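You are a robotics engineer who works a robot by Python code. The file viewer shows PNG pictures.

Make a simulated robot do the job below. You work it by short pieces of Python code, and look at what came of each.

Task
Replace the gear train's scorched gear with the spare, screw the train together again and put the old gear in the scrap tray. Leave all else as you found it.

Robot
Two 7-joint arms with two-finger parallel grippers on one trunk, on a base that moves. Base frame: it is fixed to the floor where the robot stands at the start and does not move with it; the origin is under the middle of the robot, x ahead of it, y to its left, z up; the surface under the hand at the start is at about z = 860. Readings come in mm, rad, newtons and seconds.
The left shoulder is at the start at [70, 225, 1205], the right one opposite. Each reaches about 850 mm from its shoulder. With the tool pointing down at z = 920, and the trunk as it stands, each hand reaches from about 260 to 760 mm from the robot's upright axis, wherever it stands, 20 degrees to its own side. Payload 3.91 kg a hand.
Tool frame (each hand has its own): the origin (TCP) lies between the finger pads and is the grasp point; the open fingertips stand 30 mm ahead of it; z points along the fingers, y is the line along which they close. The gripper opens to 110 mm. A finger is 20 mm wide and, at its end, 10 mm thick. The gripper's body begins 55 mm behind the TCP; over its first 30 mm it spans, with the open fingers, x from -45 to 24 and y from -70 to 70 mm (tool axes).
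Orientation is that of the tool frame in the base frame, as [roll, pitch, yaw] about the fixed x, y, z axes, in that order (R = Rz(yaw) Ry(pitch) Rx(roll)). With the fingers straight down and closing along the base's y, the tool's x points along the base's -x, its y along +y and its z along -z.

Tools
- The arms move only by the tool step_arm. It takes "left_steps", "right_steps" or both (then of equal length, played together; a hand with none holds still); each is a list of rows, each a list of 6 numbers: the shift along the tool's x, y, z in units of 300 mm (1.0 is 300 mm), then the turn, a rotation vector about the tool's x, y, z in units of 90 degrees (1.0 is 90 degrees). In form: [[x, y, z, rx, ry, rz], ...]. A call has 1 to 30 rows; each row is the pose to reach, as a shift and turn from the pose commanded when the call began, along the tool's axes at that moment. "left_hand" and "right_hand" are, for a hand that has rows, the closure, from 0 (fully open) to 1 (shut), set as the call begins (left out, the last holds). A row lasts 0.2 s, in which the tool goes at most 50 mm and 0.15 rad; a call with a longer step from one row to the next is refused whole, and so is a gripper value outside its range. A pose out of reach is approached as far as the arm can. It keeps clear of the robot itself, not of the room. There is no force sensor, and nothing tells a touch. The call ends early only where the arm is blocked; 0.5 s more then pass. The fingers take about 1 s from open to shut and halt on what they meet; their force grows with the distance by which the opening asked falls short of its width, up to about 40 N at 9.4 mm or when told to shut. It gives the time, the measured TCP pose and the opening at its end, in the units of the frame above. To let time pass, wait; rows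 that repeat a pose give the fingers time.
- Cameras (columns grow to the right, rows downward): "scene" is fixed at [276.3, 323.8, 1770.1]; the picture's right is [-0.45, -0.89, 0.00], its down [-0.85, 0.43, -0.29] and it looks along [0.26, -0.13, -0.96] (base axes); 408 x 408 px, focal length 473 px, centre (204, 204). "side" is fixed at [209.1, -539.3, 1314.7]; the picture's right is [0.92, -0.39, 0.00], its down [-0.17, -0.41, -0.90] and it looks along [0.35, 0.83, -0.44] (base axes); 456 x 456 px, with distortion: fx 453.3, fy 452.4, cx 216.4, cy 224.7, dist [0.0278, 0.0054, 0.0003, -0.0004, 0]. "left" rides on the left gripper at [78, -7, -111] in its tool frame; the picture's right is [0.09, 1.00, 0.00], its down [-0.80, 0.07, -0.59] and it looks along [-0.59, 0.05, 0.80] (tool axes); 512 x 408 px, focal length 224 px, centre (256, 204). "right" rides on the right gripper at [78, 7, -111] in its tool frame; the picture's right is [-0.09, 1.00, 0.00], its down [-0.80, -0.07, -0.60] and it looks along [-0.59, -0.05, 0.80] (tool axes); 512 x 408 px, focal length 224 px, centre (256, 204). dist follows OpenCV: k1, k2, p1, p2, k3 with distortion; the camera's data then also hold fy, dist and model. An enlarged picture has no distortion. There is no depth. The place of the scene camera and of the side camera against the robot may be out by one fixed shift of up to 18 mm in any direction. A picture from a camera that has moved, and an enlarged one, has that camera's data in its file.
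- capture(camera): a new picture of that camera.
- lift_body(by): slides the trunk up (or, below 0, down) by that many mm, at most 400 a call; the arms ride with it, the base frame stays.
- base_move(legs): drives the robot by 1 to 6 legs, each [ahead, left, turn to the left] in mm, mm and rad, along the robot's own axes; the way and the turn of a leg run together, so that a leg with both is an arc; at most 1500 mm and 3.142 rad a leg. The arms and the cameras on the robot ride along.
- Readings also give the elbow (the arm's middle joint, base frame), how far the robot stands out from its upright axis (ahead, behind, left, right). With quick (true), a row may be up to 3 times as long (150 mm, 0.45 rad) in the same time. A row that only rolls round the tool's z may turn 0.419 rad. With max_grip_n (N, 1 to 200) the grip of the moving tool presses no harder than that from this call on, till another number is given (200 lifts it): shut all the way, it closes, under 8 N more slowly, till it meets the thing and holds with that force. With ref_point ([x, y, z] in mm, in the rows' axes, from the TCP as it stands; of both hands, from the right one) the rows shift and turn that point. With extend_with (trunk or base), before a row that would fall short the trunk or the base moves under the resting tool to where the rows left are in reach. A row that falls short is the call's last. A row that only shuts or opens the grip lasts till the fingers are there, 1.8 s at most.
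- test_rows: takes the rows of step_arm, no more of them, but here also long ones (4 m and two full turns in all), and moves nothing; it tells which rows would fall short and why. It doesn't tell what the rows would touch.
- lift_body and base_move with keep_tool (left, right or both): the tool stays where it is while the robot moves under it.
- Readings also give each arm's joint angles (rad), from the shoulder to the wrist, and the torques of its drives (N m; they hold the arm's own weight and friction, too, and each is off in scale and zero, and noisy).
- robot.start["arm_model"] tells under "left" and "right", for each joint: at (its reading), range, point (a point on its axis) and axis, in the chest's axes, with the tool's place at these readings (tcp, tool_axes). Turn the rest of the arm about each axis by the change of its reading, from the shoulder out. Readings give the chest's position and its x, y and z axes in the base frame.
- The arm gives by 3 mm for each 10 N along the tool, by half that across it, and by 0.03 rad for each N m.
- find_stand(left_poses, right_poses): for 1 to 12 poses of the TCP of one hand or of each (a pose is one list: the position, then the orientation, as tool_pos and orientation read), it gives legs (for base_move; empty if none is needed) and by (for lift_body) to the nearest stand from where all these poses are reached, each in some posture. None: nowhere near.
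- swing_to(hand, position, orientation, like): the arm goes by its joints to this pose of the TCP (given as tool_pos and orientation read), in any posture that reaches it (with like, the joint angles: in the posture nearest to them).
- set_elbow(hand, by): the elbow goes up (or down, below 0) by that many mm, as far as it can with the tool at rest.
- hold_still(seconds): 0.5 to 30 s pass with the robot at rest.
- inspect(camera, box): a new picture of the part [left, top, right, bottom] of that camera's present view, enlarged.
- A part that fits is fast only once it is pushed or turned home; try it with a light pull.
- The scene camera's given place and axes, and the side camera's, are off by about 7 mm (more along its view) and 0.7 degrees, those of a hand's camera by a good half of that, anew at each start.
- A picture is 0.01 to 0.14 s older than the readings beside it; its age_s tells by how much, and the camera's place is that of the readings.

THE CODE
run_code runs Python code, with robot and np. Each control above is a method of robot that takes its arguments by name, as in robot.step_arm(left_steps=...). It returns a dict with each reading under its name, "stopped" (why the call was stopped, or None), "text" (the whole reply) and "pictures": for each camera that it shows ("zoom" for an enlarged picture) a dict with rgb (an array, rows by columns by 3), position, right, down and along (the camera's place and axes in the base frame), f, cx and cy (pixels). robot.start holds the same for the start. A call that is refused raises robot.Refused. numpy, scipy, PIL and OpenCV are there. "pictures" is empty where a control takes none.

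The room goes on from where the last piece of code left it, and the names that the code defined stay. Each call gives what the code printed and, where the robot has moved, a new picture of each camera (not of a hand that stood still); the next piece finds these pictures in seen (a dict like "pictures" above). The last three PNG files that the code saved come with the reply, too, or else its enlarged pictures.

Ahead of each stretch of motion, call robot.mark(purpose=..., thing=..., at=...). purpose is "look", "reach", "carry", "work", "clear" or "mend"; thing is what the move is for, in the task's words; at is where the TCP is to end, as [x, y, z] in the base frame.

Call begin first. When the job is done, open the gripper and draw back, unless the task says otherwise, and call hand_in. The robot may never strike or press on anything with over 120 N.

Request:
begin()

```text
The code runs in /workdir/runs/start0.
t: 0.0
left_tool_pos: [355.9, 477.2, 1128.8]
left_orientation: [-3.141, -0.002, -3.141]
left_grip_width: 109.8
left_joint angles: [0.18, 2.246, -0.101, 1.864, -1.464, 0.665, 1.803]
left_joint torques: [6.75, 10.62, 6.31, -3.54, 0.04, 0.18, -0.08]
left_elbow: [55.3, 460.3, 1392.1]
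right_tool_pos: [479.9, 29.6, 1129.1]
right_orientation: [-3.14, -0.003, 3.141]
right_grip_width: 110.0
right_joint angles: [2.606, -0.086, -2.36, 1.548, -0.663, 1.045, -3.002]
right_joint torques: [19.5, 9.17, 3.2, -6.56, -0.08, 0.1, -0.05]
right_elbow: [235.3, -187.1, 1455.3]
trunk travel left (down, up): [-700.0, 240.0]
robot x, y, heading: [3.3, 2.8, 0.003]
stands out: [526.0, 265.0, 546.0, 284.0]
chest position: [3.8, 2.9, 1205.2]
chest axes: [[1.0, 0.0, -0.0032], [0.0, 1.0, -0.0022], [0.0032, 0.0022, 1.0]]
at 0 s; pictures: scene, right, left, side
```

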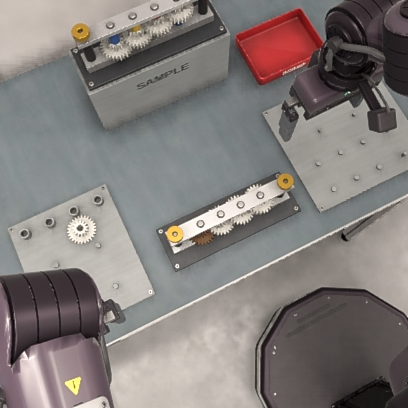

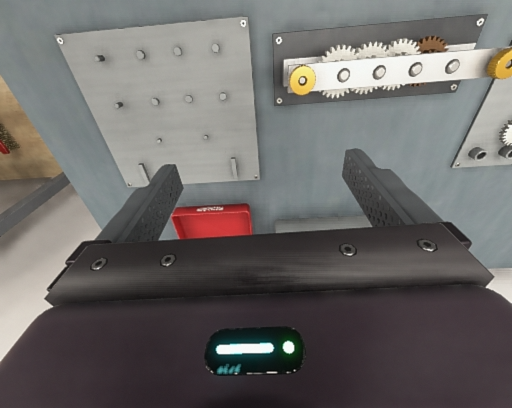

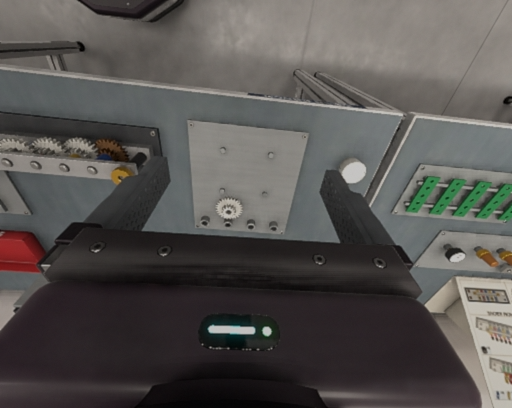

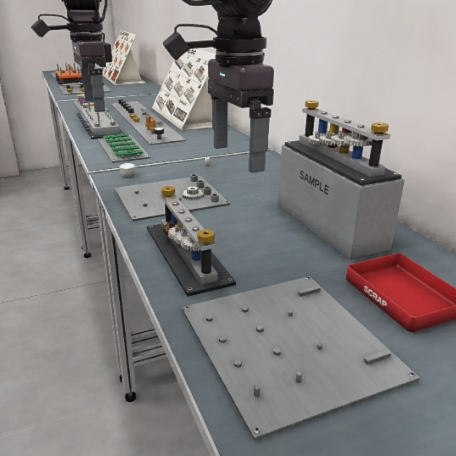

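```python
from PIL import Image
import json
def save(p,name,scale=1):
    im=Image.fromarray(np.asarray(p['rgb']).astype(np.uint8))
    if scale!=1: im=im.resize((int(im.width*scale),int(im.height*scale)),Image.LANCZOS)
    im.save(name)
print(robot.start.keys())
for k,p in robot.start['pictures'].items():
    print(k,{a:(b if a!='rgb' else b.shape) for a,b in p.items()})
print(robot.start['arm_model'])
Z={}
Z['side1']=robot.inspect(camera='side',box=[135,175,255,295])['pictures']['zoom']
Z['side2']=robot.inspect(camera='side',box=[285,85,405,205])['pictures']['zoom']
Z['scene1']=robot.inspect(camera='scene',box=[150,140,310,300])['pictures']['zoom']
for k in Z: 
    save(Z[k],k+'.png'); print({a:(b if a!='rgb' else b.shape) for a,b in Z[k].items()})
```

```text
dict_keys(['stopped', 'text', 't', 'left_tool_pos', 'left_orientation', 'left_grip_width', 'left_joint angles', 'left_joint torques', 'left_elbow', 'right_tool_pos', 'right_orientation', 'right_grip_width', 'right_joint angles', 'right_joint torques', 'right_elbow', 'trunk travel left (down, up)', 'robot x, y, heading', 'stands out', 'chest position', 'chest axes', 'pictures', 'arm_model'])
scene {'position': array([ 276.3,  323.8, 1770.1]), 'right': array([-0.4488, -0.8937,  0.    ]), 'down': array([-0.8545,  0.4291, -0.2928]), 'along': array([ 0.2617, -0.1314, -0.9562]), 'f': 473.2, 'cx': 204.0, 'cy': 204.0, 'age_s': 0.046, 'rgb': (408, 408, 3)}
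right {'position': array([ 403.8,   35.2, 1240.2]), 'right': array([ 0.0861,  0.9962, -0.0018]), 'down': array([ 0.8026, -0.0683,  0.5927]), 'along': array([ 0.5903, -0.0525, -0.8054]), 'f': 223.8, 'cx': 256.0, 'cy': 204.0, 'age_s': 0.039, 'rgb': (408, 512, 3)}
left {'position': array([ 276.3,  470.4, 1240.4]), 'right': array([-0.0881,  0.9961, -0.0013]), 'down': array([0.8014, 0.0716, 0.5938]), 'along': array([ 0.5916,  0.0514, -0.8046]), 'f': 223.8, 'cx': 256.0, 'cy': 204.0, 'age_s': 0.05, 'rgb': (408, 512, 3)}
side {'position': array([ 209.1, -539.3, 1314.7]), 'right': array([ 0.9195, -0.3932,  0.    ]), 'down': array([-0.1732, -0.405 , -0.8978]), 'along': array([ 0.353 ,  0.8255, -0.4404]), 'f': 453.3, 'cx': 216.4, 'cy': 224.7, 'fy': 452.4, 'dist': array([ 0.0278,  0.0054,  0.0003, -0.0004,  0.    ]), 'model': 'radial', 'age_s': 0.041, 'rgb': (456, 456, 3)}
{'left': {'at': [0.17942, 2.24606, -0.10071, 1.86436, -1.46433, 0.66445, 1.80362], 'range': [[-1.15192, 2.96706], [-0.40143, 2.56563], [-2.56563, 2.56563], [0.03491, 2.51327], [-1.46608, 1.46608], [-2.00713, 2.00713], [-3.00197, 3.00197]], 'point': [[66.2, 152.4, 0.7], [66.2, 222.4, 0.9], [56.0, 292.5, 56.4], [52.0, 457.4, 187.9], [335.7, 425.5, 177.7], [346.7, 470.7, 118.9], [347.0, 470.9, 63.9]], 'axis': [[0.0, -1.0, -0.0022], [0.9834, -0.0004, 0.1816], [0.1135, -0.7792, -0.6164], [0.0421, 0.6237, -0.7805], [-0.1785, -0.764, -0.6201], [-0.973, 0.2308, -0.0042], [-0.0051, -0.0033, 1.0]], 'slides': [False, False, False, False, False, False, False], 'tcp': [347.7, 471.3, -71.1], 'tool_axes': [[-1.0, 0.0001, -0.0051], [0.0001, 1.0, 0.0033], [0.0051, 0.0033, -1.0]]}, 'right': {'at': [2.6056, -0.08535, -2.35934, 1.54741, -0.66253, 1.04493, -3.00266], 'range': [[-1.15192, 2.96706], [-0.40143, 2.56563], [-2.56563, 2.56563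], [0.03491, 2.51327], [-1.46608, 1.46608], [-2.00713, 2.00713], [-3.00197, 3.00197]], 'point': [[66.2, -157.6, 0.1], [66.2, -227.6, -0.1], [111.7, -220.1, 77.2], [229.6, -188.6, 249.2], [408.2, 13.7, 155.3], [472.7, 22.8, 118.1], [473.0, 23.0, 63.1]], 'axis': [[0.0, -1.0, -0.0022], [0.8614, 0.0011, -0.5079], [0.5061, 0.0834, 0.8584], [-0.6379, 0.7061, 0.3075], [0.4924, 0.0669, 0.8678], [-0.1387, 0.9903, 0.0023], [0.0054, 0.0031, -1.0]], 'slides': [False, False, False, False, False, False, False], 'tcp': [473.7, 23.4, -71.9], 'tool_axes': [[-1.0, -0.0002, -0.0054], [-0.0002, 1.0, 0.0031], [0.0054, 0.0031, -1.0]]}}
{'position': array([ 209.1, -539.3, 1314.7]), 'right': array([ 0.9195, -0.3932,  0.    ]), 'down': array([-0.1732, -0.405 , -0.8978]), 'along': array([ 0.353 ,  0.8255, -0.4404]), 'f': 1720.2, 'cx': 308.9, 'cy': 188.8, 'age_s': 0.041, 'rgb': (456, 456, 3)}
{'position': array([ 209.1, -539.3, 1314.7]), 'right': array([ 0.9195, -0.3932,  0.    ]), 'down': array([-0.1732, -0.405 , -0.8978]), 'along': array([ 0.353 ,  0.8255, -0.4404]), 'f': 1723.8, 'cx': -259.2, 'cy': 530.8, 'age_s': 0.041, 'rgb': (456, 456, 3)}
{'position': array([ 276.3,  323.8, 1770.1]), 'right': array([-0.4488, -0.8937,  0.    ]), 'down': array([-0.8545,  0.4291, -0.2928]), 'along': array([ 0.2617, -0.1314, -0.9562]), 'f': 1206.7, 'cx': 137.7, 'cy': 163.2, 'age_s': 0.046, 'rgb': (408, 408, 3)}
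at 0 s; pictures: side1.png, side2.png, scene1.png
```

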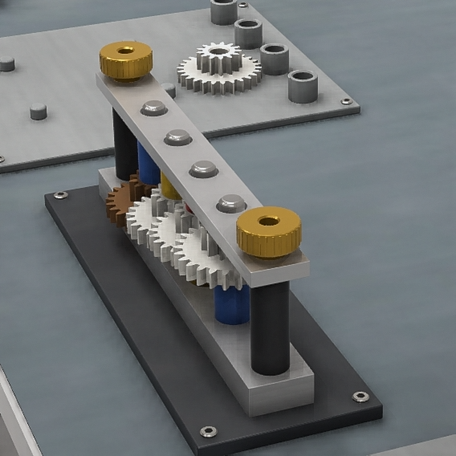

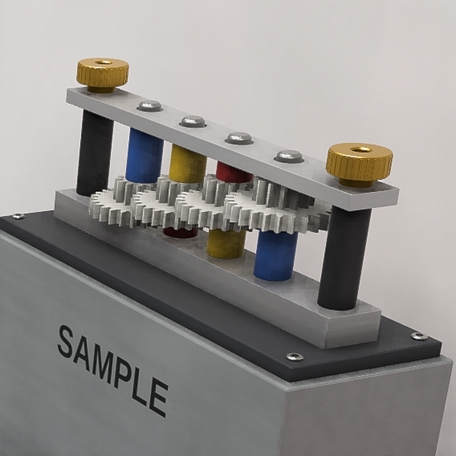

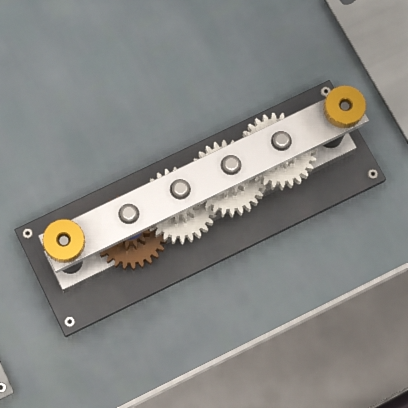

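```python
def zoom(cam,box,name,scale=2):
    p=robot.inspect(camera=cam,box=box)['pictures']['zoom']
    Z[name]=p; save(p,name+'.png',scale); return p
zoom('side',[150,185,226,261],'a');
zoom('left',[0,110,170,246],'b');
zoom('right',[270,0,512,130],'c');
```

```text
at 0 s; pictures: a.png, b.png, c.png
```

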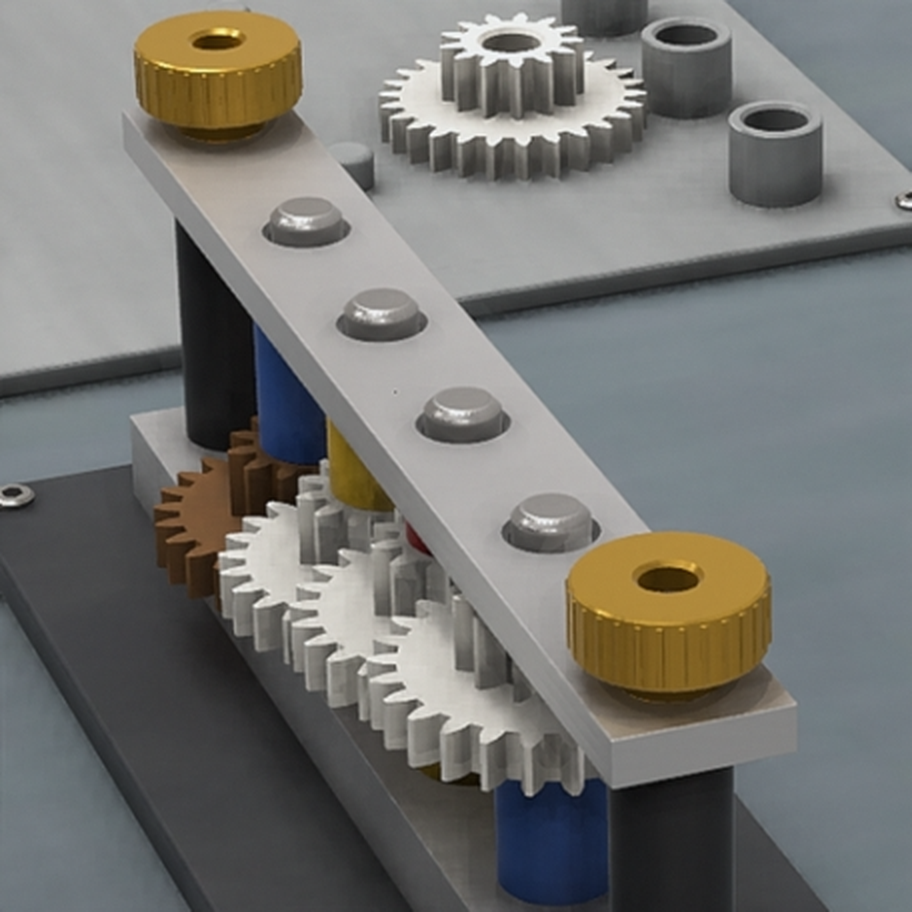

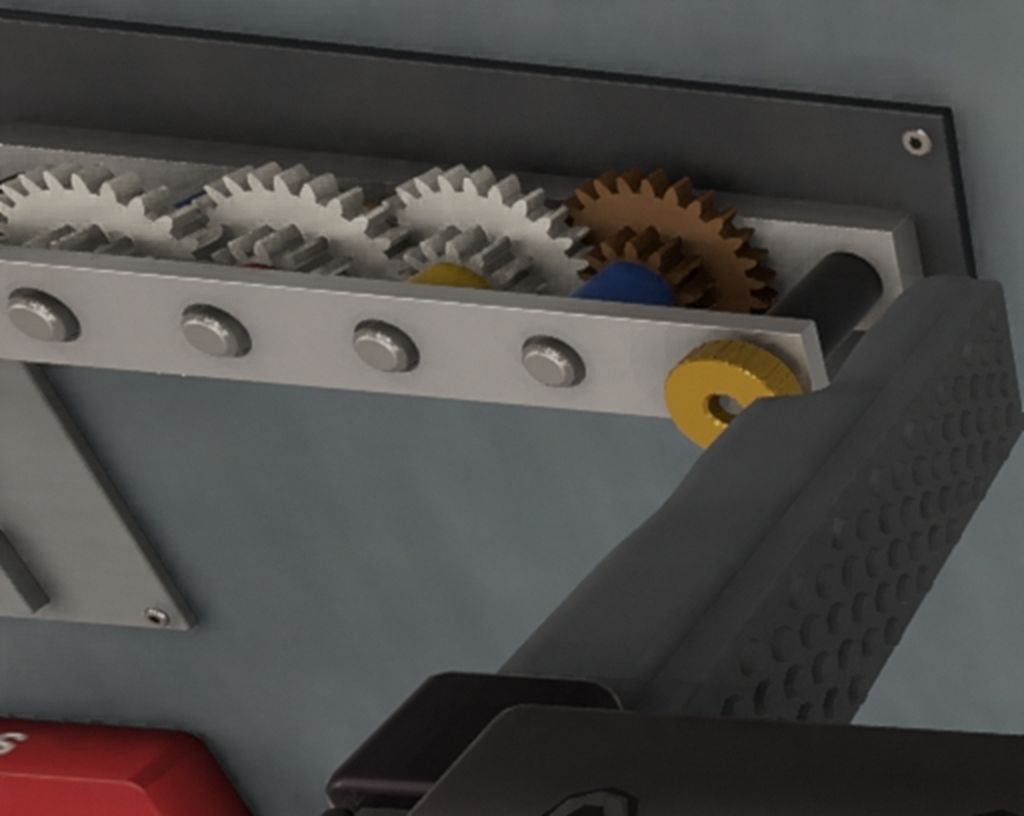

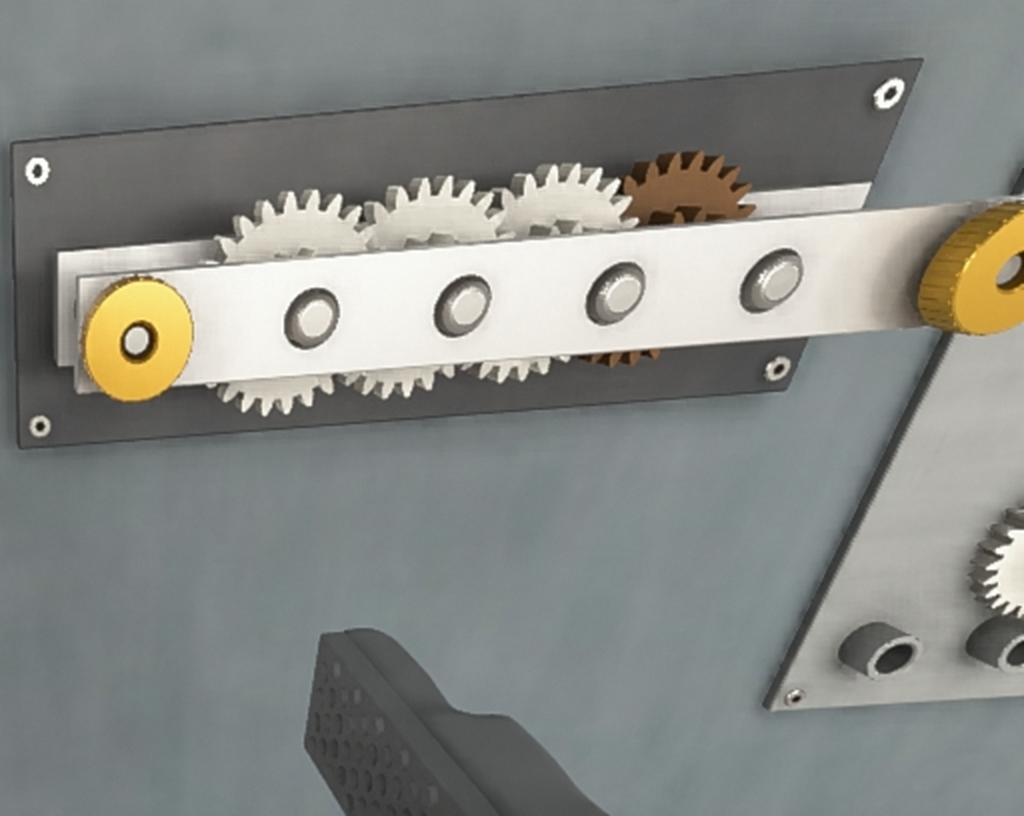

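```python
zoom('scene',[0,170,160,330],'d');
zoom('scene',[248,55,408,215],'e');
zoom('side',[175,260,425,445],'f');
```

```text
at 0 s; pictures: d.png, e.png, f.png
```

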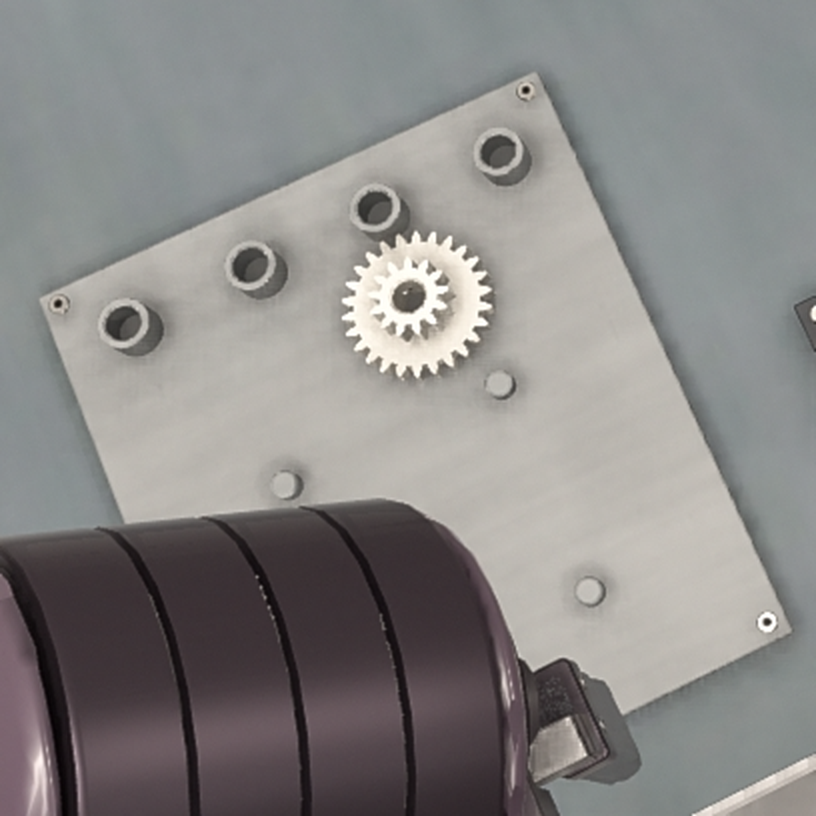

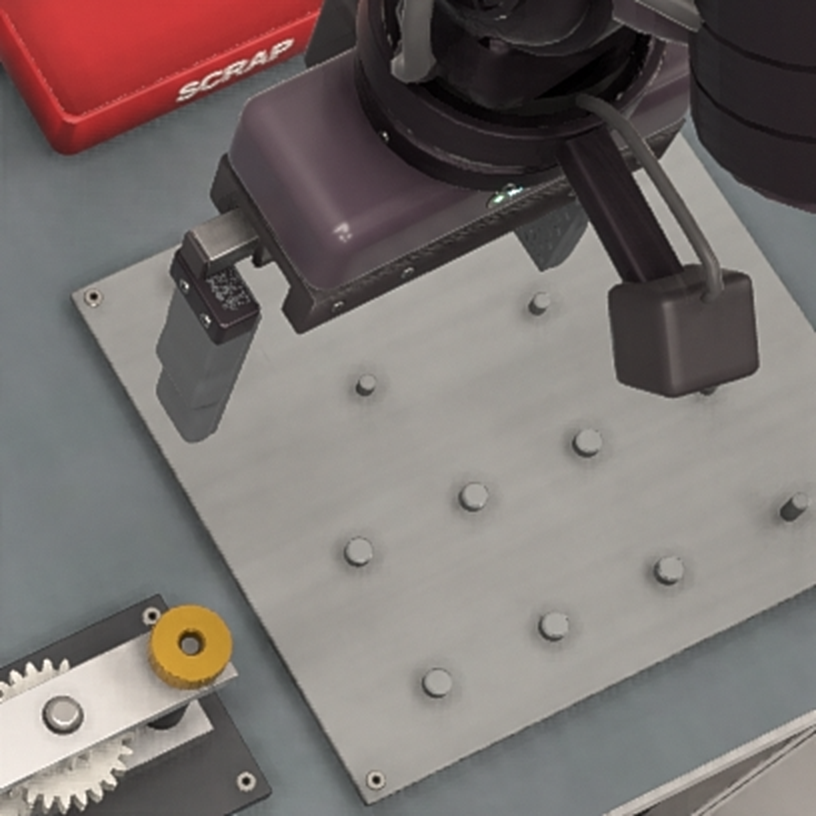

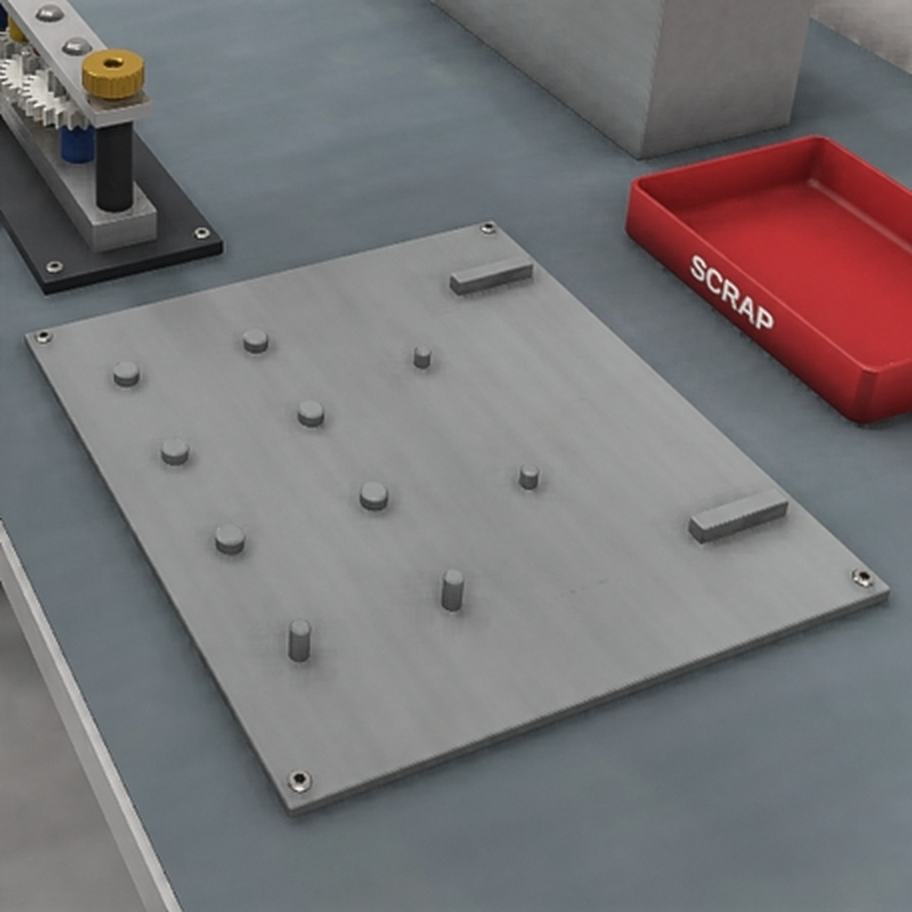

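```python
from scipy.spatial.transform import Rotation as Rot
from scipy.optimize import least_squares
np.set_printoptions(precision=2,suppress=True,linewidth=160)
def ray(p,u,v,s=1):
    u=(u+0.5)/s; v=(v+0.5)/s
    d=np.array(p['along'])+np.array(p['right'])*(u-p['cx'])/p['f']+np.array(p['down'])*(v-p['cy'])/p['f']
    return np.array(p['position'],float),d/np.linalg.norm(d)
def tri(rays):
    A=np.zeros((3,3));b=np.zeros(3)
    for o,d in rays:
        M=np.eye(3)-np.outer(d,d);A+=M;b+=M@o
    x=np.linalg.solve(A,b)
    return x,np.array([np.linalg.norm(np.cross(x-o,d)) for o,d in rays])
def onz(r,z):
    o,d=r;return o+d*(z-o[2])/d[2]
sc={'nL':(64,240),'nR':(345,105),'s1':(128,213),'s2':(180,188),'s3':(231,164),'s4':(281,140)}
sa={'nL':(218,39),'nR':(668,577),'s1':(305,207),'s2':(381,298),'s3':(463,398),'s4':(551,503)}
rc={'nR':(138,341),'s4':(315,319),'s3':(468,306),'s2':(622,293),'s1':(781,280)}
lb={'s1':(546,362),'s2':(378,346),'s3':(207,330),'s4':(33,314),'nL':(724,408)}
for k in sc:
    rs=[ray(Z['scene1'],*sc[k]),ray(Z['a'],*sa[k],2)]
    print(k,tri(rs))
    if k in rc: rs.append(ray(Z['c'],*rc[k],2))
    if k in lb: rs.append(ray(Z['b'],*lb[k],2))
    print('   ',tri(rs))
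zoom('right',[50,10,270,190],'g');
zoom('left',[170,110,330,240],'h');
zoom('side',[295,90,395,190],'i');
```

```text
nL (array([461.01, 284.52, 978.55]), array([5.37, 5.37]))
    (array([459.06, 289.14, 970.23]), array([10.91,  5.35, 10.85]))
nR (array([458.05,  69.42, 979.6 ]), array([7.23, 7.23]))
    (array([452.52,  73.41, 980.74]), array([13.04,  4.15, 12.26]))
s1 (array([460.56, 236.62, 967.  ]), array([6.02, 6.02]))
    (array([454.5 , 242.36, 959.97]), array([15.34,  3.82,  9.56, 10.13]))
s2 (array([459.98, 196.76, 967.55]), array([6.3, 6.3]))
    (array([454.09, 202.97, 959.81]), array([16.02,  3.94,  9.76, 10.69]))
s3 (array([459.35, 157.3 , 967.62]), array([6.43, 6.43]))
    (array([453.61, 163.88, 959.64]), array([16.43,  3.78,  9.92, 10.91]))
s4 (array([458.81, 118.13, 968.13]), array([6.66, 6.66]))
    (array([453.17, 124.82, 959.66]), array([16.92,  3.84, 10.04, 11.15]))
at 0 s; pictures: g.png, h.png, i.png
```

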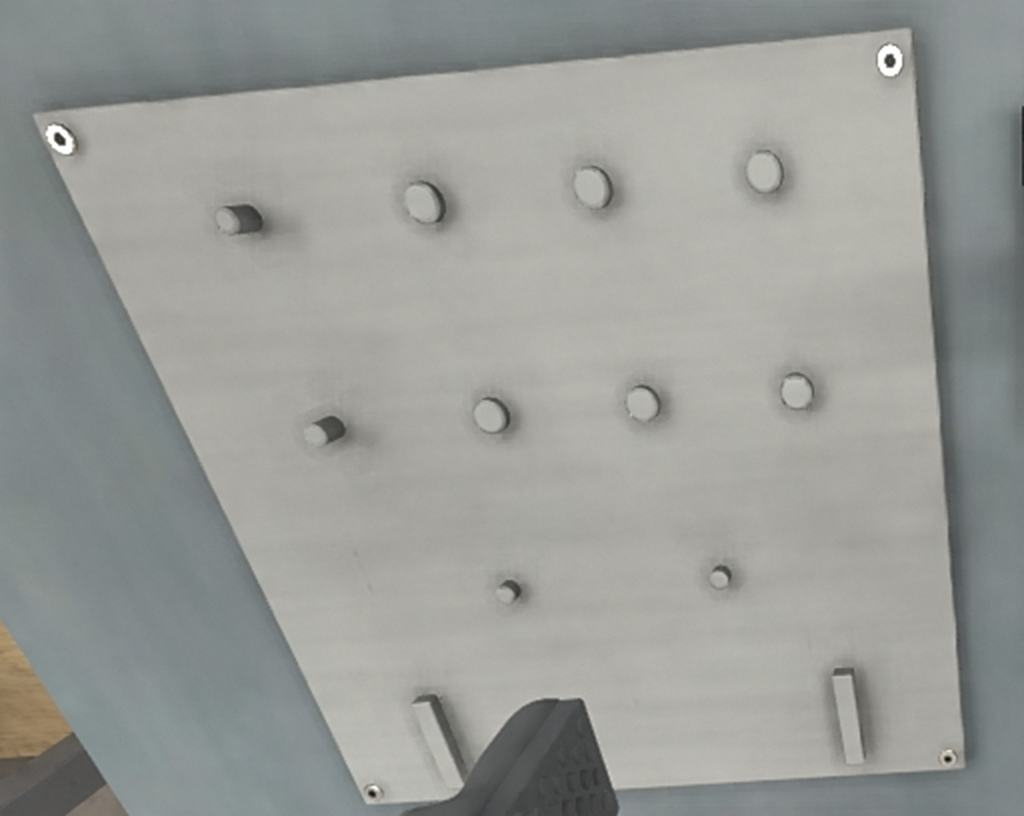

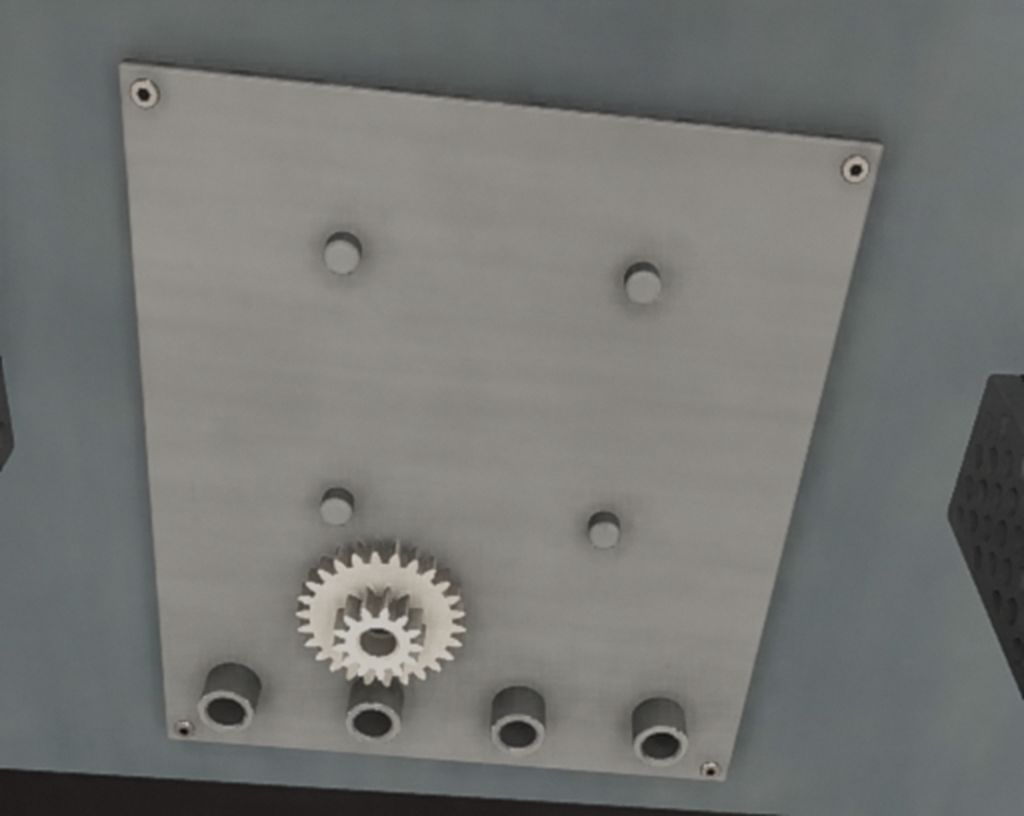

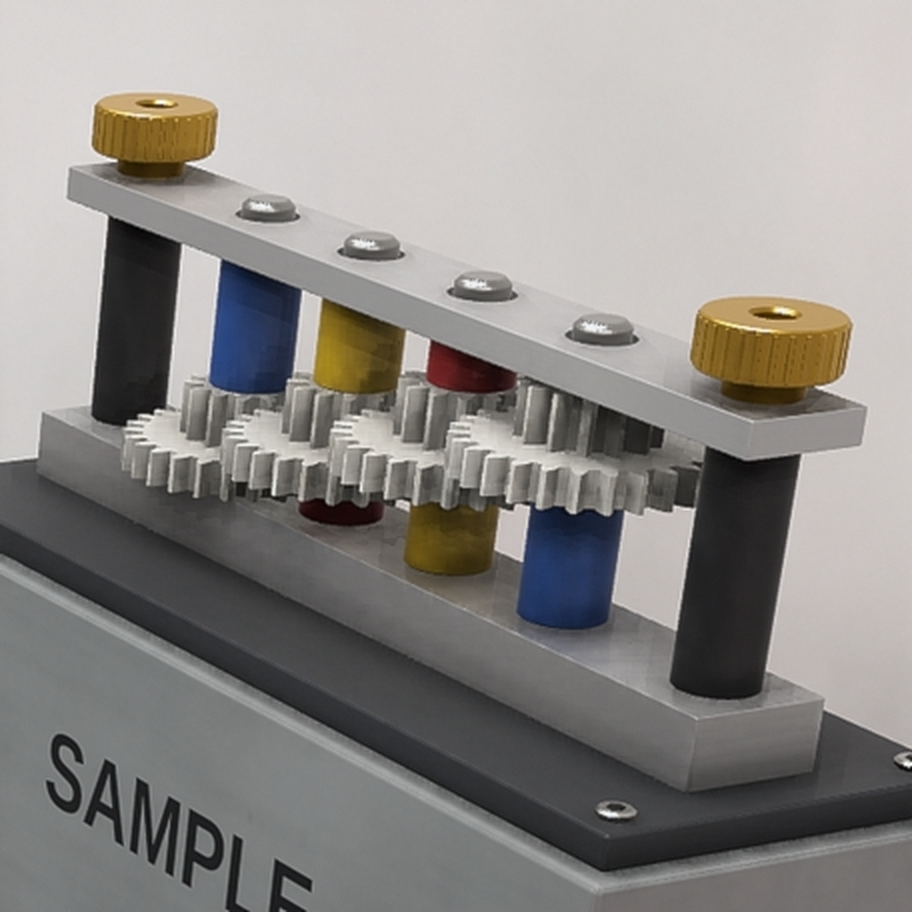

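```python
import cv2
OBS=[]  # (cam, picture meta, name, u, v, sigma in native px)
def meta(p): return {k:(np.array(v,float) if k in('position','right','down','along') else v) for k,v in p.items() if k!='rgb'}
F0={'scene':473.2,'side':453.3,'left':223.8,'right':223.8}
def add(cam,p,pts,s=1,sig=0.3):
    m=meta(p)
    for n,(u,v) in pts.items():
        OBS.append(dict(cam=cam,m=m,n=n,u=(u+0.5)/s,v=(v+0.5)/s,sig=sig,view=0))
add('right',Z['g'],{'Rnr':(59,139),'Rnl':(889,60),'Rfr':(373,792),'Rfl':(948,757),'p14':(228,220),'p13':(422,203),'p12':(591,187),'p11':(764,171),'p24':(316,433),'p23':(490,415),'p22':(642,403),'p21':(797,391),'p32':(507,593),'p31':(719,578)},2)
add('side',Z['f'],{'Rnl':(43,336),'Rfl':(488,228),'Rnr':(299,779),'Rfr':(863,576),'p11':(126,369),'p12':(175,447),'p13':(230,535),'p14':(299,625),'p21':(255,337),'p22':(311,409),'p23':(373,491),'p24':(453,575),'p31':(422,352),'p32':(529,471)},2)
add('scene',Z['e'],{'Rfl':(93,297),'Rnl':(375,779),'p11':(437,683),'p12':(553,626),'p13':(668,569),'p14':(797,503),'p21':(358,551),'p22':(473,496),'p23':(587,441),'p31':(366,384),'p32':(540,301)},2)
add('left',Z['h'],{'Lnr':(143,94),'Lnl':(855,169),'Lfr':(184,729),'Lfl':(710,769),'gnr':(342,257),'gnl':(643,287),'gfr':(336,510),'gfl':(604,534),'spare':(378,641),'k1':(226,710),'k2':(373,721),'k3':(517,733),'k4':(660,744)},2)
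add('scene',Z['d'],{'Lfr':(526,91),'Lfl':(58,303),'Lnr':(767,622),'gnr':(590,591),'gfr':(500,384),'gfl':(286,485),'spare':(408,296),'k1':(498,152),'k2':(375,208),'k3':(250,265),'k4':(124,323)},2)
add('right',Z['c'],{'Tnr':(37,171),'Tnl':(888,93),'Tfr':(40,426),'Tfl':(777,368),'Lfr':(795,696),'k1':(896,657),**rc},2)
add('scene',Z['scene1'],{'Tnl':(69,322),'Tfl':(27,233),'Tfr':(326,91),'Tnr':(373,174),**sc},1)
add('side',Z['side1'],{'Tnl':(60,194),'Tnr':(208,431),'Tfr':(360,396),'Lfr':(346,101)},1)
add('side',Z['a'],{**sa,'spare':(512,41),'k1':(776,117),'k2':(686,33)},2)
add('left',Z['b'],{'Tnl':(916,141),'Rfl':(156,616),**lb},2)
CAMS=['scene','side','left','right']
CAL={c:np.zeros(6) for c in CAMS}
def corr(cam,m,c=None):
    c=CAL[cam] if c is None else c
    R=np.stack([m['right'],m['down'],m['along']],1)
    U,_,Vt=np.linalg.svd(R);R=U@Vt
    return np.array(m['position'])+R@c[:3], R@Rot.from_rotvec(c[3:]).as_matrix()
def proj(cam,m,X,c=None):
    o,R=corr(cam,m,c); q=(np.asarray(X,float)-o)@R
    return np.stack([m['cx']+m['f']*q[...,0]/q[...,2],m['cy']+m['f']*q[...,1]/q[...,2]],-1)
def cray(cam,m,u,v,s=None):
    if s: u=(u+.5)/s; v=(v+.5)/s
    o,R=corr(cam,m); d=R@np.array([(u-m['cx'])/m['f'],(v-m['cy'])/m['f'],1]); return o,d/np.linalg.norm(d)
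P={}
def BA(extra=None,verbose=True):
    names=sorted({o['n'] for o in OBS})
    for n in names:
        if n not in P: P[n]=tri([cray(o['cam'],o['m'],o['u'],o['v']) for o in OBS if o['n']==n]+[(np.array([450,0,870.]),np.array([1,0,0.])),(np.array([450,0,870.]),np.array([0,1,0.]))][:0])[0] if sum(o['n']==n for o in OBS)>1 else onz([cray(o['cam'],o['m'],o['u'],o['v']) for o in OBS if o['n']==n][0],868)
    ix={n:i for i,n in enumerate(names)}
    R0=np.array([corr(o['cam'],o['m'],np.zeros(6))[1] for o in OBS]);O0=np.array([o['m']['position'] for o in OBS])
    ci=np.array([CAMS.index(o['cam']) for o in OBS]);pi=np.array([ix[o['n']] for o in OBS])
    uv=np.array([[(o['u']-o['m']['cx'])/o['m']['f'],(o['v']-o['m']['cy'])/o['m']['f']] for o in OBS])
    w=np.array([F0[o['cam']]/o['sig'] for o in OBS])
    def res(x,only=False):
        C=x[:24].reshape(4,6);X=x[24:].reshape(-1,3)
        dR=Rot.from_rotvec(C[:,3:]).as_matrix()
        q=np.einsum('nj,njk->nk',X[pi]-O0,R0)-C[ci,:3]
        q=np.einsum('nj,njk->nk',q,dR[ci])
        r=(q[:,:2]/q[:,2:]-uv)*w[:,None]
        if only: return r
        out=[r.ravel()]
        for i,c in enumerate(CAMS):
            sp,sr=(12,0.012) if i<2 else (3,0.006)
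            out+=[C[i,:3]/sp,C[i,3:]/sr]
        D={n:X[ix[n]] for n in names}
        for grp in (['Rnr','Rnl','Rfr','Rfl','Lnr','Lnl','Lfr','Lfl'],['Tnr','Tnl','Tfr','Tfl'],['s1','s2','s3','s4'],['p11','p12','p13','p21','p22','p23'],['gnr','gnl','gfr','gfl'],['k1','k2','k3','k4']):
            z=np.array([D[g][2] for g in grp]);out.append((z-z.mean())/0.1)
        if extra: out.append(np.asarray(extra(D,C)))
        return np.concatenate(out)
    x0=np.concatenate([np.concatenate([CAL[c] for c in CAMS]),np.concatenate([P[n] for n in names])])
    s=least_squares(res,x0,x_scale='jac',loss='soft_l1',f_scale=2)
    for i,c in enumerate(CAMS): CAL[c]=s.x[6*i:6*i+6]
    for n in names: P[n]=s.x[24+3*ix[n]:27+3*ix[n]]
    r=res(s.x,True)
    cov=np.linalg.pinv(s.jac.T@s.jac); sd=np.sqrt(np.diag(cov))
    if verbose:
        print('rms',np.sqrt((r**2).mean()))
        for i,c in enumerate(CAMS): print(c,CAL[c][:3],np.degrees(CAL[c][3:]),'sd',sd[6*i:6*i+3],np.degrees(sd[6*i+3:6*i+6]))
        for n in names: print(n,P[n],sd[24+3*ix[n]:27+3*ix[n]])
        for o,rr in zip(OBS,r):
            if np.abs(rr).max()>2.5: print('out',o['cam'],o['view'],o['n'],rr)
    return r
r=BA()
```

```text
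rms 0.379667987840231
scene [ 2.83 10.61 19.7 ] [-0.91 -0.28  0.52] sd [3.47 3.53 4.9 ] [0.2  0.2  0.21]
side [-8.21  7.11  5.42] [-0.2   0.06 -0.09] sd [4.01 3.67 6.54] [0.1  0.21 0.15]
left [ 1.    0.79 -5.24] [ 0.13  0.21 -0.07] sd [2.87 2.33 3.02] [0.18 0.18 0.18]
right [-0.89  0.93  3.77] [-0.02 -0.32  0.02] sd [2.62 2.33 2.96] [0.15 0.16 0.18]
Lfl [621.19 562.12 873.56] [3.89 3.82 4.18]
Lfr [617.67 373.51 873.56] [3.62 2.77 4.18]
Lnl [398.22 565.61 873.56] [2.92 3.7  4.18]
Lnr [395.14 376.77 873.56] [2.69 2.54 4.18]
Rfl [611.89  13.78 873.55] [3.6  3.   4.18]
Rfr [ 607.63 -228.6   873.57] [3.87 4.54 4.18]
Rnl [388.9   17.05 873.54] [2.68 2.8  4.18]
Rnr [ 384.84 -225.68  873.57] [3.01 4.4  4.18]
Tfl [487.58 311.35 875.65] [2.93 2.39 4.14]
Tfr [483.42  60.17 875.65] [2.92 2.64 4.14]
Tnl [414.41 312.46 875.65] [2.69 2.33 4.14]
Tnr [410.31  61.26 875.64] [2.69 2.59 4.14]
gfl [517.65 511.   879.84] [3.32 3.36 4.35]
gfr [516.32 427.24 879.84] [3.22 2.87 4.35]
gnl [434.4  512.53 879.84] [3.   3.33 4.35]
gnr [432.87 428.71 879.84] [2.87 2.8  4.35]
k1 [595.   391.76 887.98] [3.49 2.78 4.1 ]
k2 [595.77 440.92 887.97] [3.57 3.02 4.1 ]
k3 [596.67 490.16 887.98] [3.64 3.31 4.1 ]
k4 [597.39 539.43 887.97] [3.71 3.62 4.1 ]
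nL [450.59 292.78 963.92] [2.73 2.27 3.61]
nR [447.05  79.57 963.37] [2.72 2.5  3.64]
p11 [410.87 -22.21 876.45] [2.76 3.02 4.15]
p12 [410.13 -73.82 876.43] [2.82 3.33 4.15]
p13 [ 409.39 -125.16  876.43] [2.88 3.67 4.15]
p14 [ 408.28 -179.83  884.62] [2.96 4.05 4.12]
p21 [470.02 -23.13 876.44] [2.93 3.05 4.15]
p22 [469.24 -74.55 876.44] [2.99 3.36 4.15]
p23 [ 468.32 -125.79  876.45] [3.05 3.7  4.15]
p24 [ 467.19 -180.97  885.05] [3.13 4.09 4.12]
p31 [528.56 -61.73 877.96] [3.21 3.33 4.18]
p32 [ 527.36 -140.64  878.07] [3.31 3.84 4.18]
s1 [449.54 245.28 951.78] [2.7  2.21 3.65]
s2 [448.95 205.89 951.77] [2.7  2.21 3.65]
s3 [448.29 166.85 951.77] [2.7  2.25 3.65]
s4 [447.72 127.7  951.78] [2.71 2.34 3.65]
spare [558.05 442.45 891.49] [3.38 2.98 4.13]
at 0 s; pictures: none, as the robot has not moved
```

```python
def Rof(o): return Rot.from_euler('xyz',o).as_matrix()
ST=robot.start
def tool(h,st=None):
    st=st or ST
    return np.array(st[h+'_tool_pos'],float),Rof(st[h+'_orientation'])
from PIL import ImageDraw
def overlay(cam,p,pts,name,scale=2,lines=()):
    im=Image.fromarray(np.asarray(p['rgb']).astype(np.uint8)).resize((int(p['rgb'].shape[1]*scale),int(p['rgb'].shape[0]*scale)),Image.LANCZOS)
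    d=ImageDraw.Draw(im)
    for X in pts:
        u,v=proj(cam,p,X)*scale-0.5
        d.line([u-5,v,u+5,v],fill=(255,0,255));d.line([u,v-5,u,v+5],fill=(255,0,255))
    for L in lines:
        uv=proj(cam,p,np.array(L))*scale-0.5
        d.line([tuple(a) for a in uv],fill=(0,255,0))
    im.save(name+'.png'); return im
t,R=tool('right')
pts=[t+R@np.array([x,y,30]) for x in(-10,10) for y in(-65,-55,55,65)]
overlay('right',zoom('right',[90,140,220,250],'fr1'),pts,'fr1')
overlay('right',zoom('right',[320,130,450,240],'fr2'),pts,'fr2')
zoom('side',[195,80,295,180],'fs');
```

```text
at 0 s; pictures: fr1.png, fr2.png, fs.png
```

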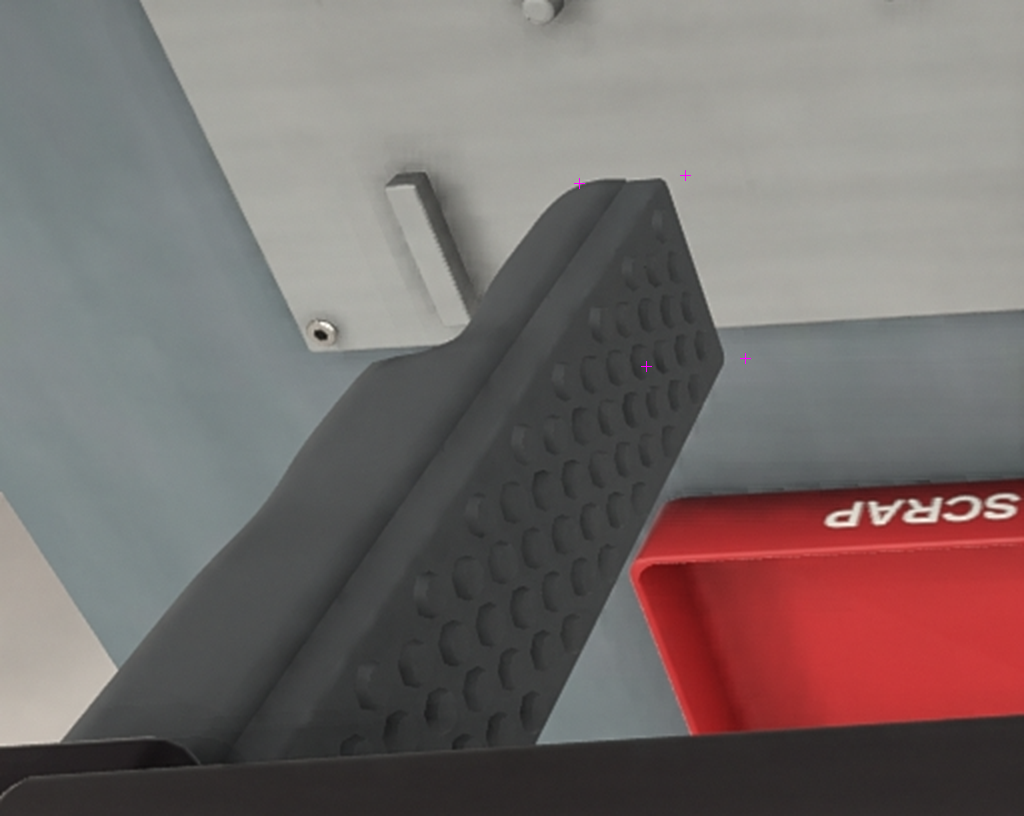

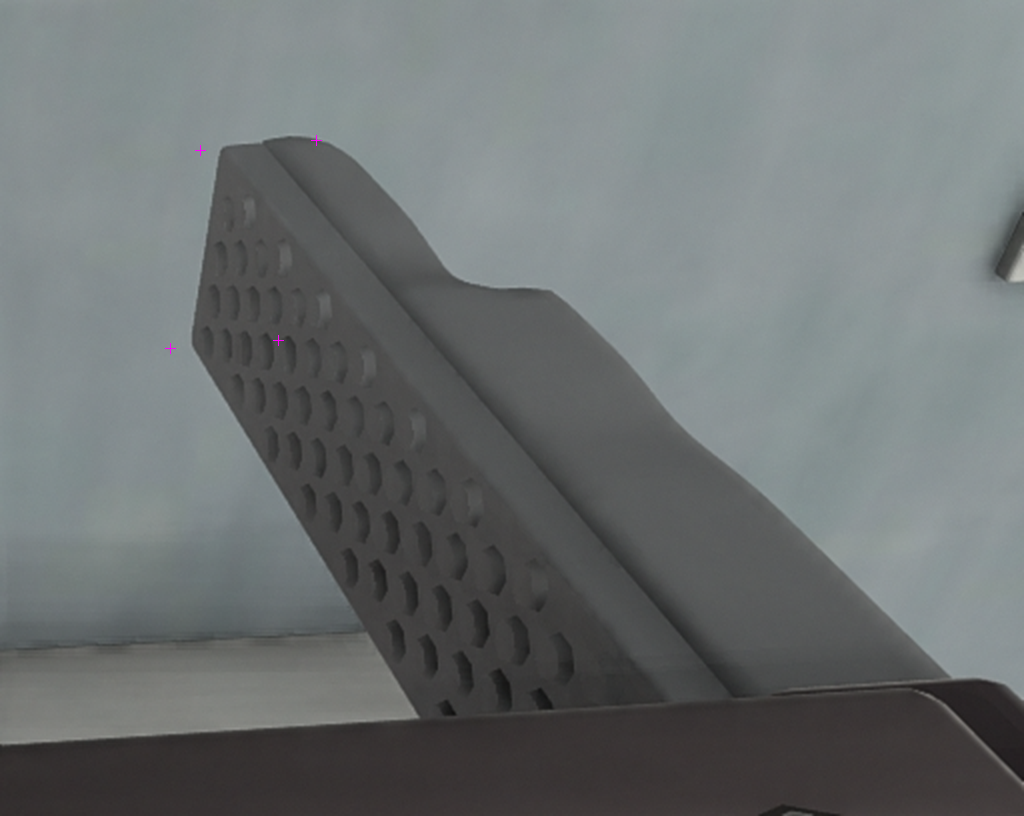

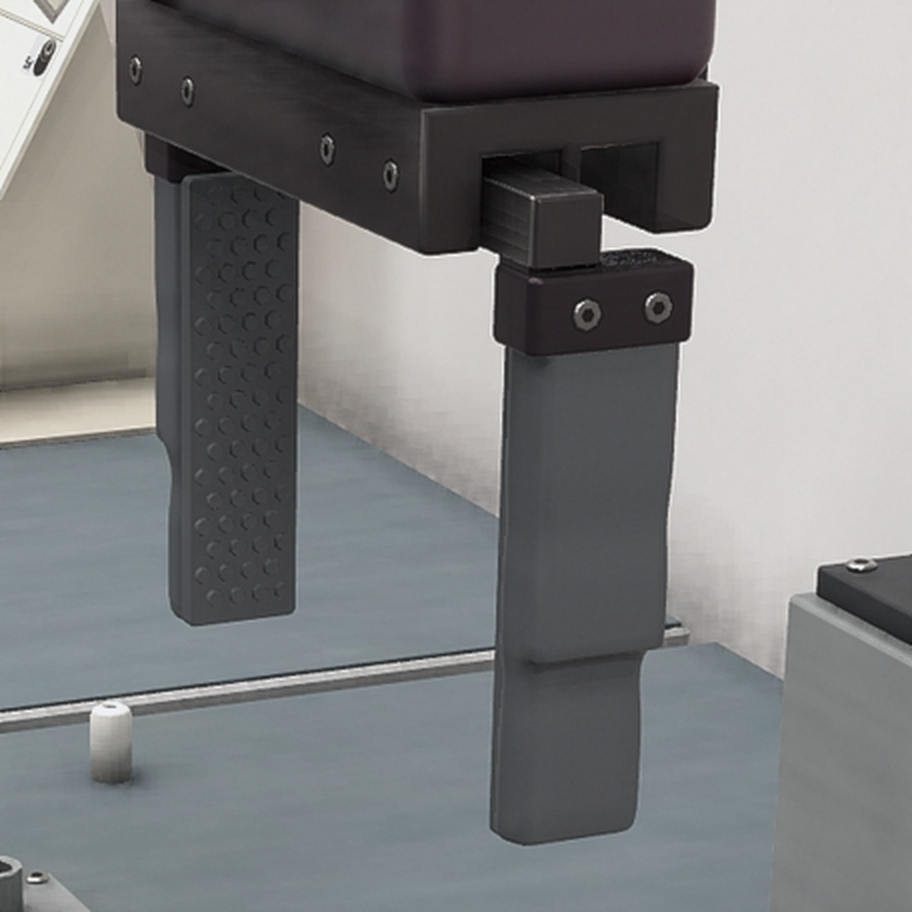

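```python
t,R=tool('left')
pts=[t+R@np.array([x,y,30]) for x in(-10,10) for y in(-65,-55,55,65)]
overlay('left',zoom('left',[70,135,200,245],'fl1'),pts,'fl1')
overlay('left',zoom('left',[300,145,430,255],'fl2'),pts,'fl2')
zoom('scene',[50,0,350,150],'samp',3);
```

```text
at 0 s; pictures: fl1.png, fl2.png, samp.png
```

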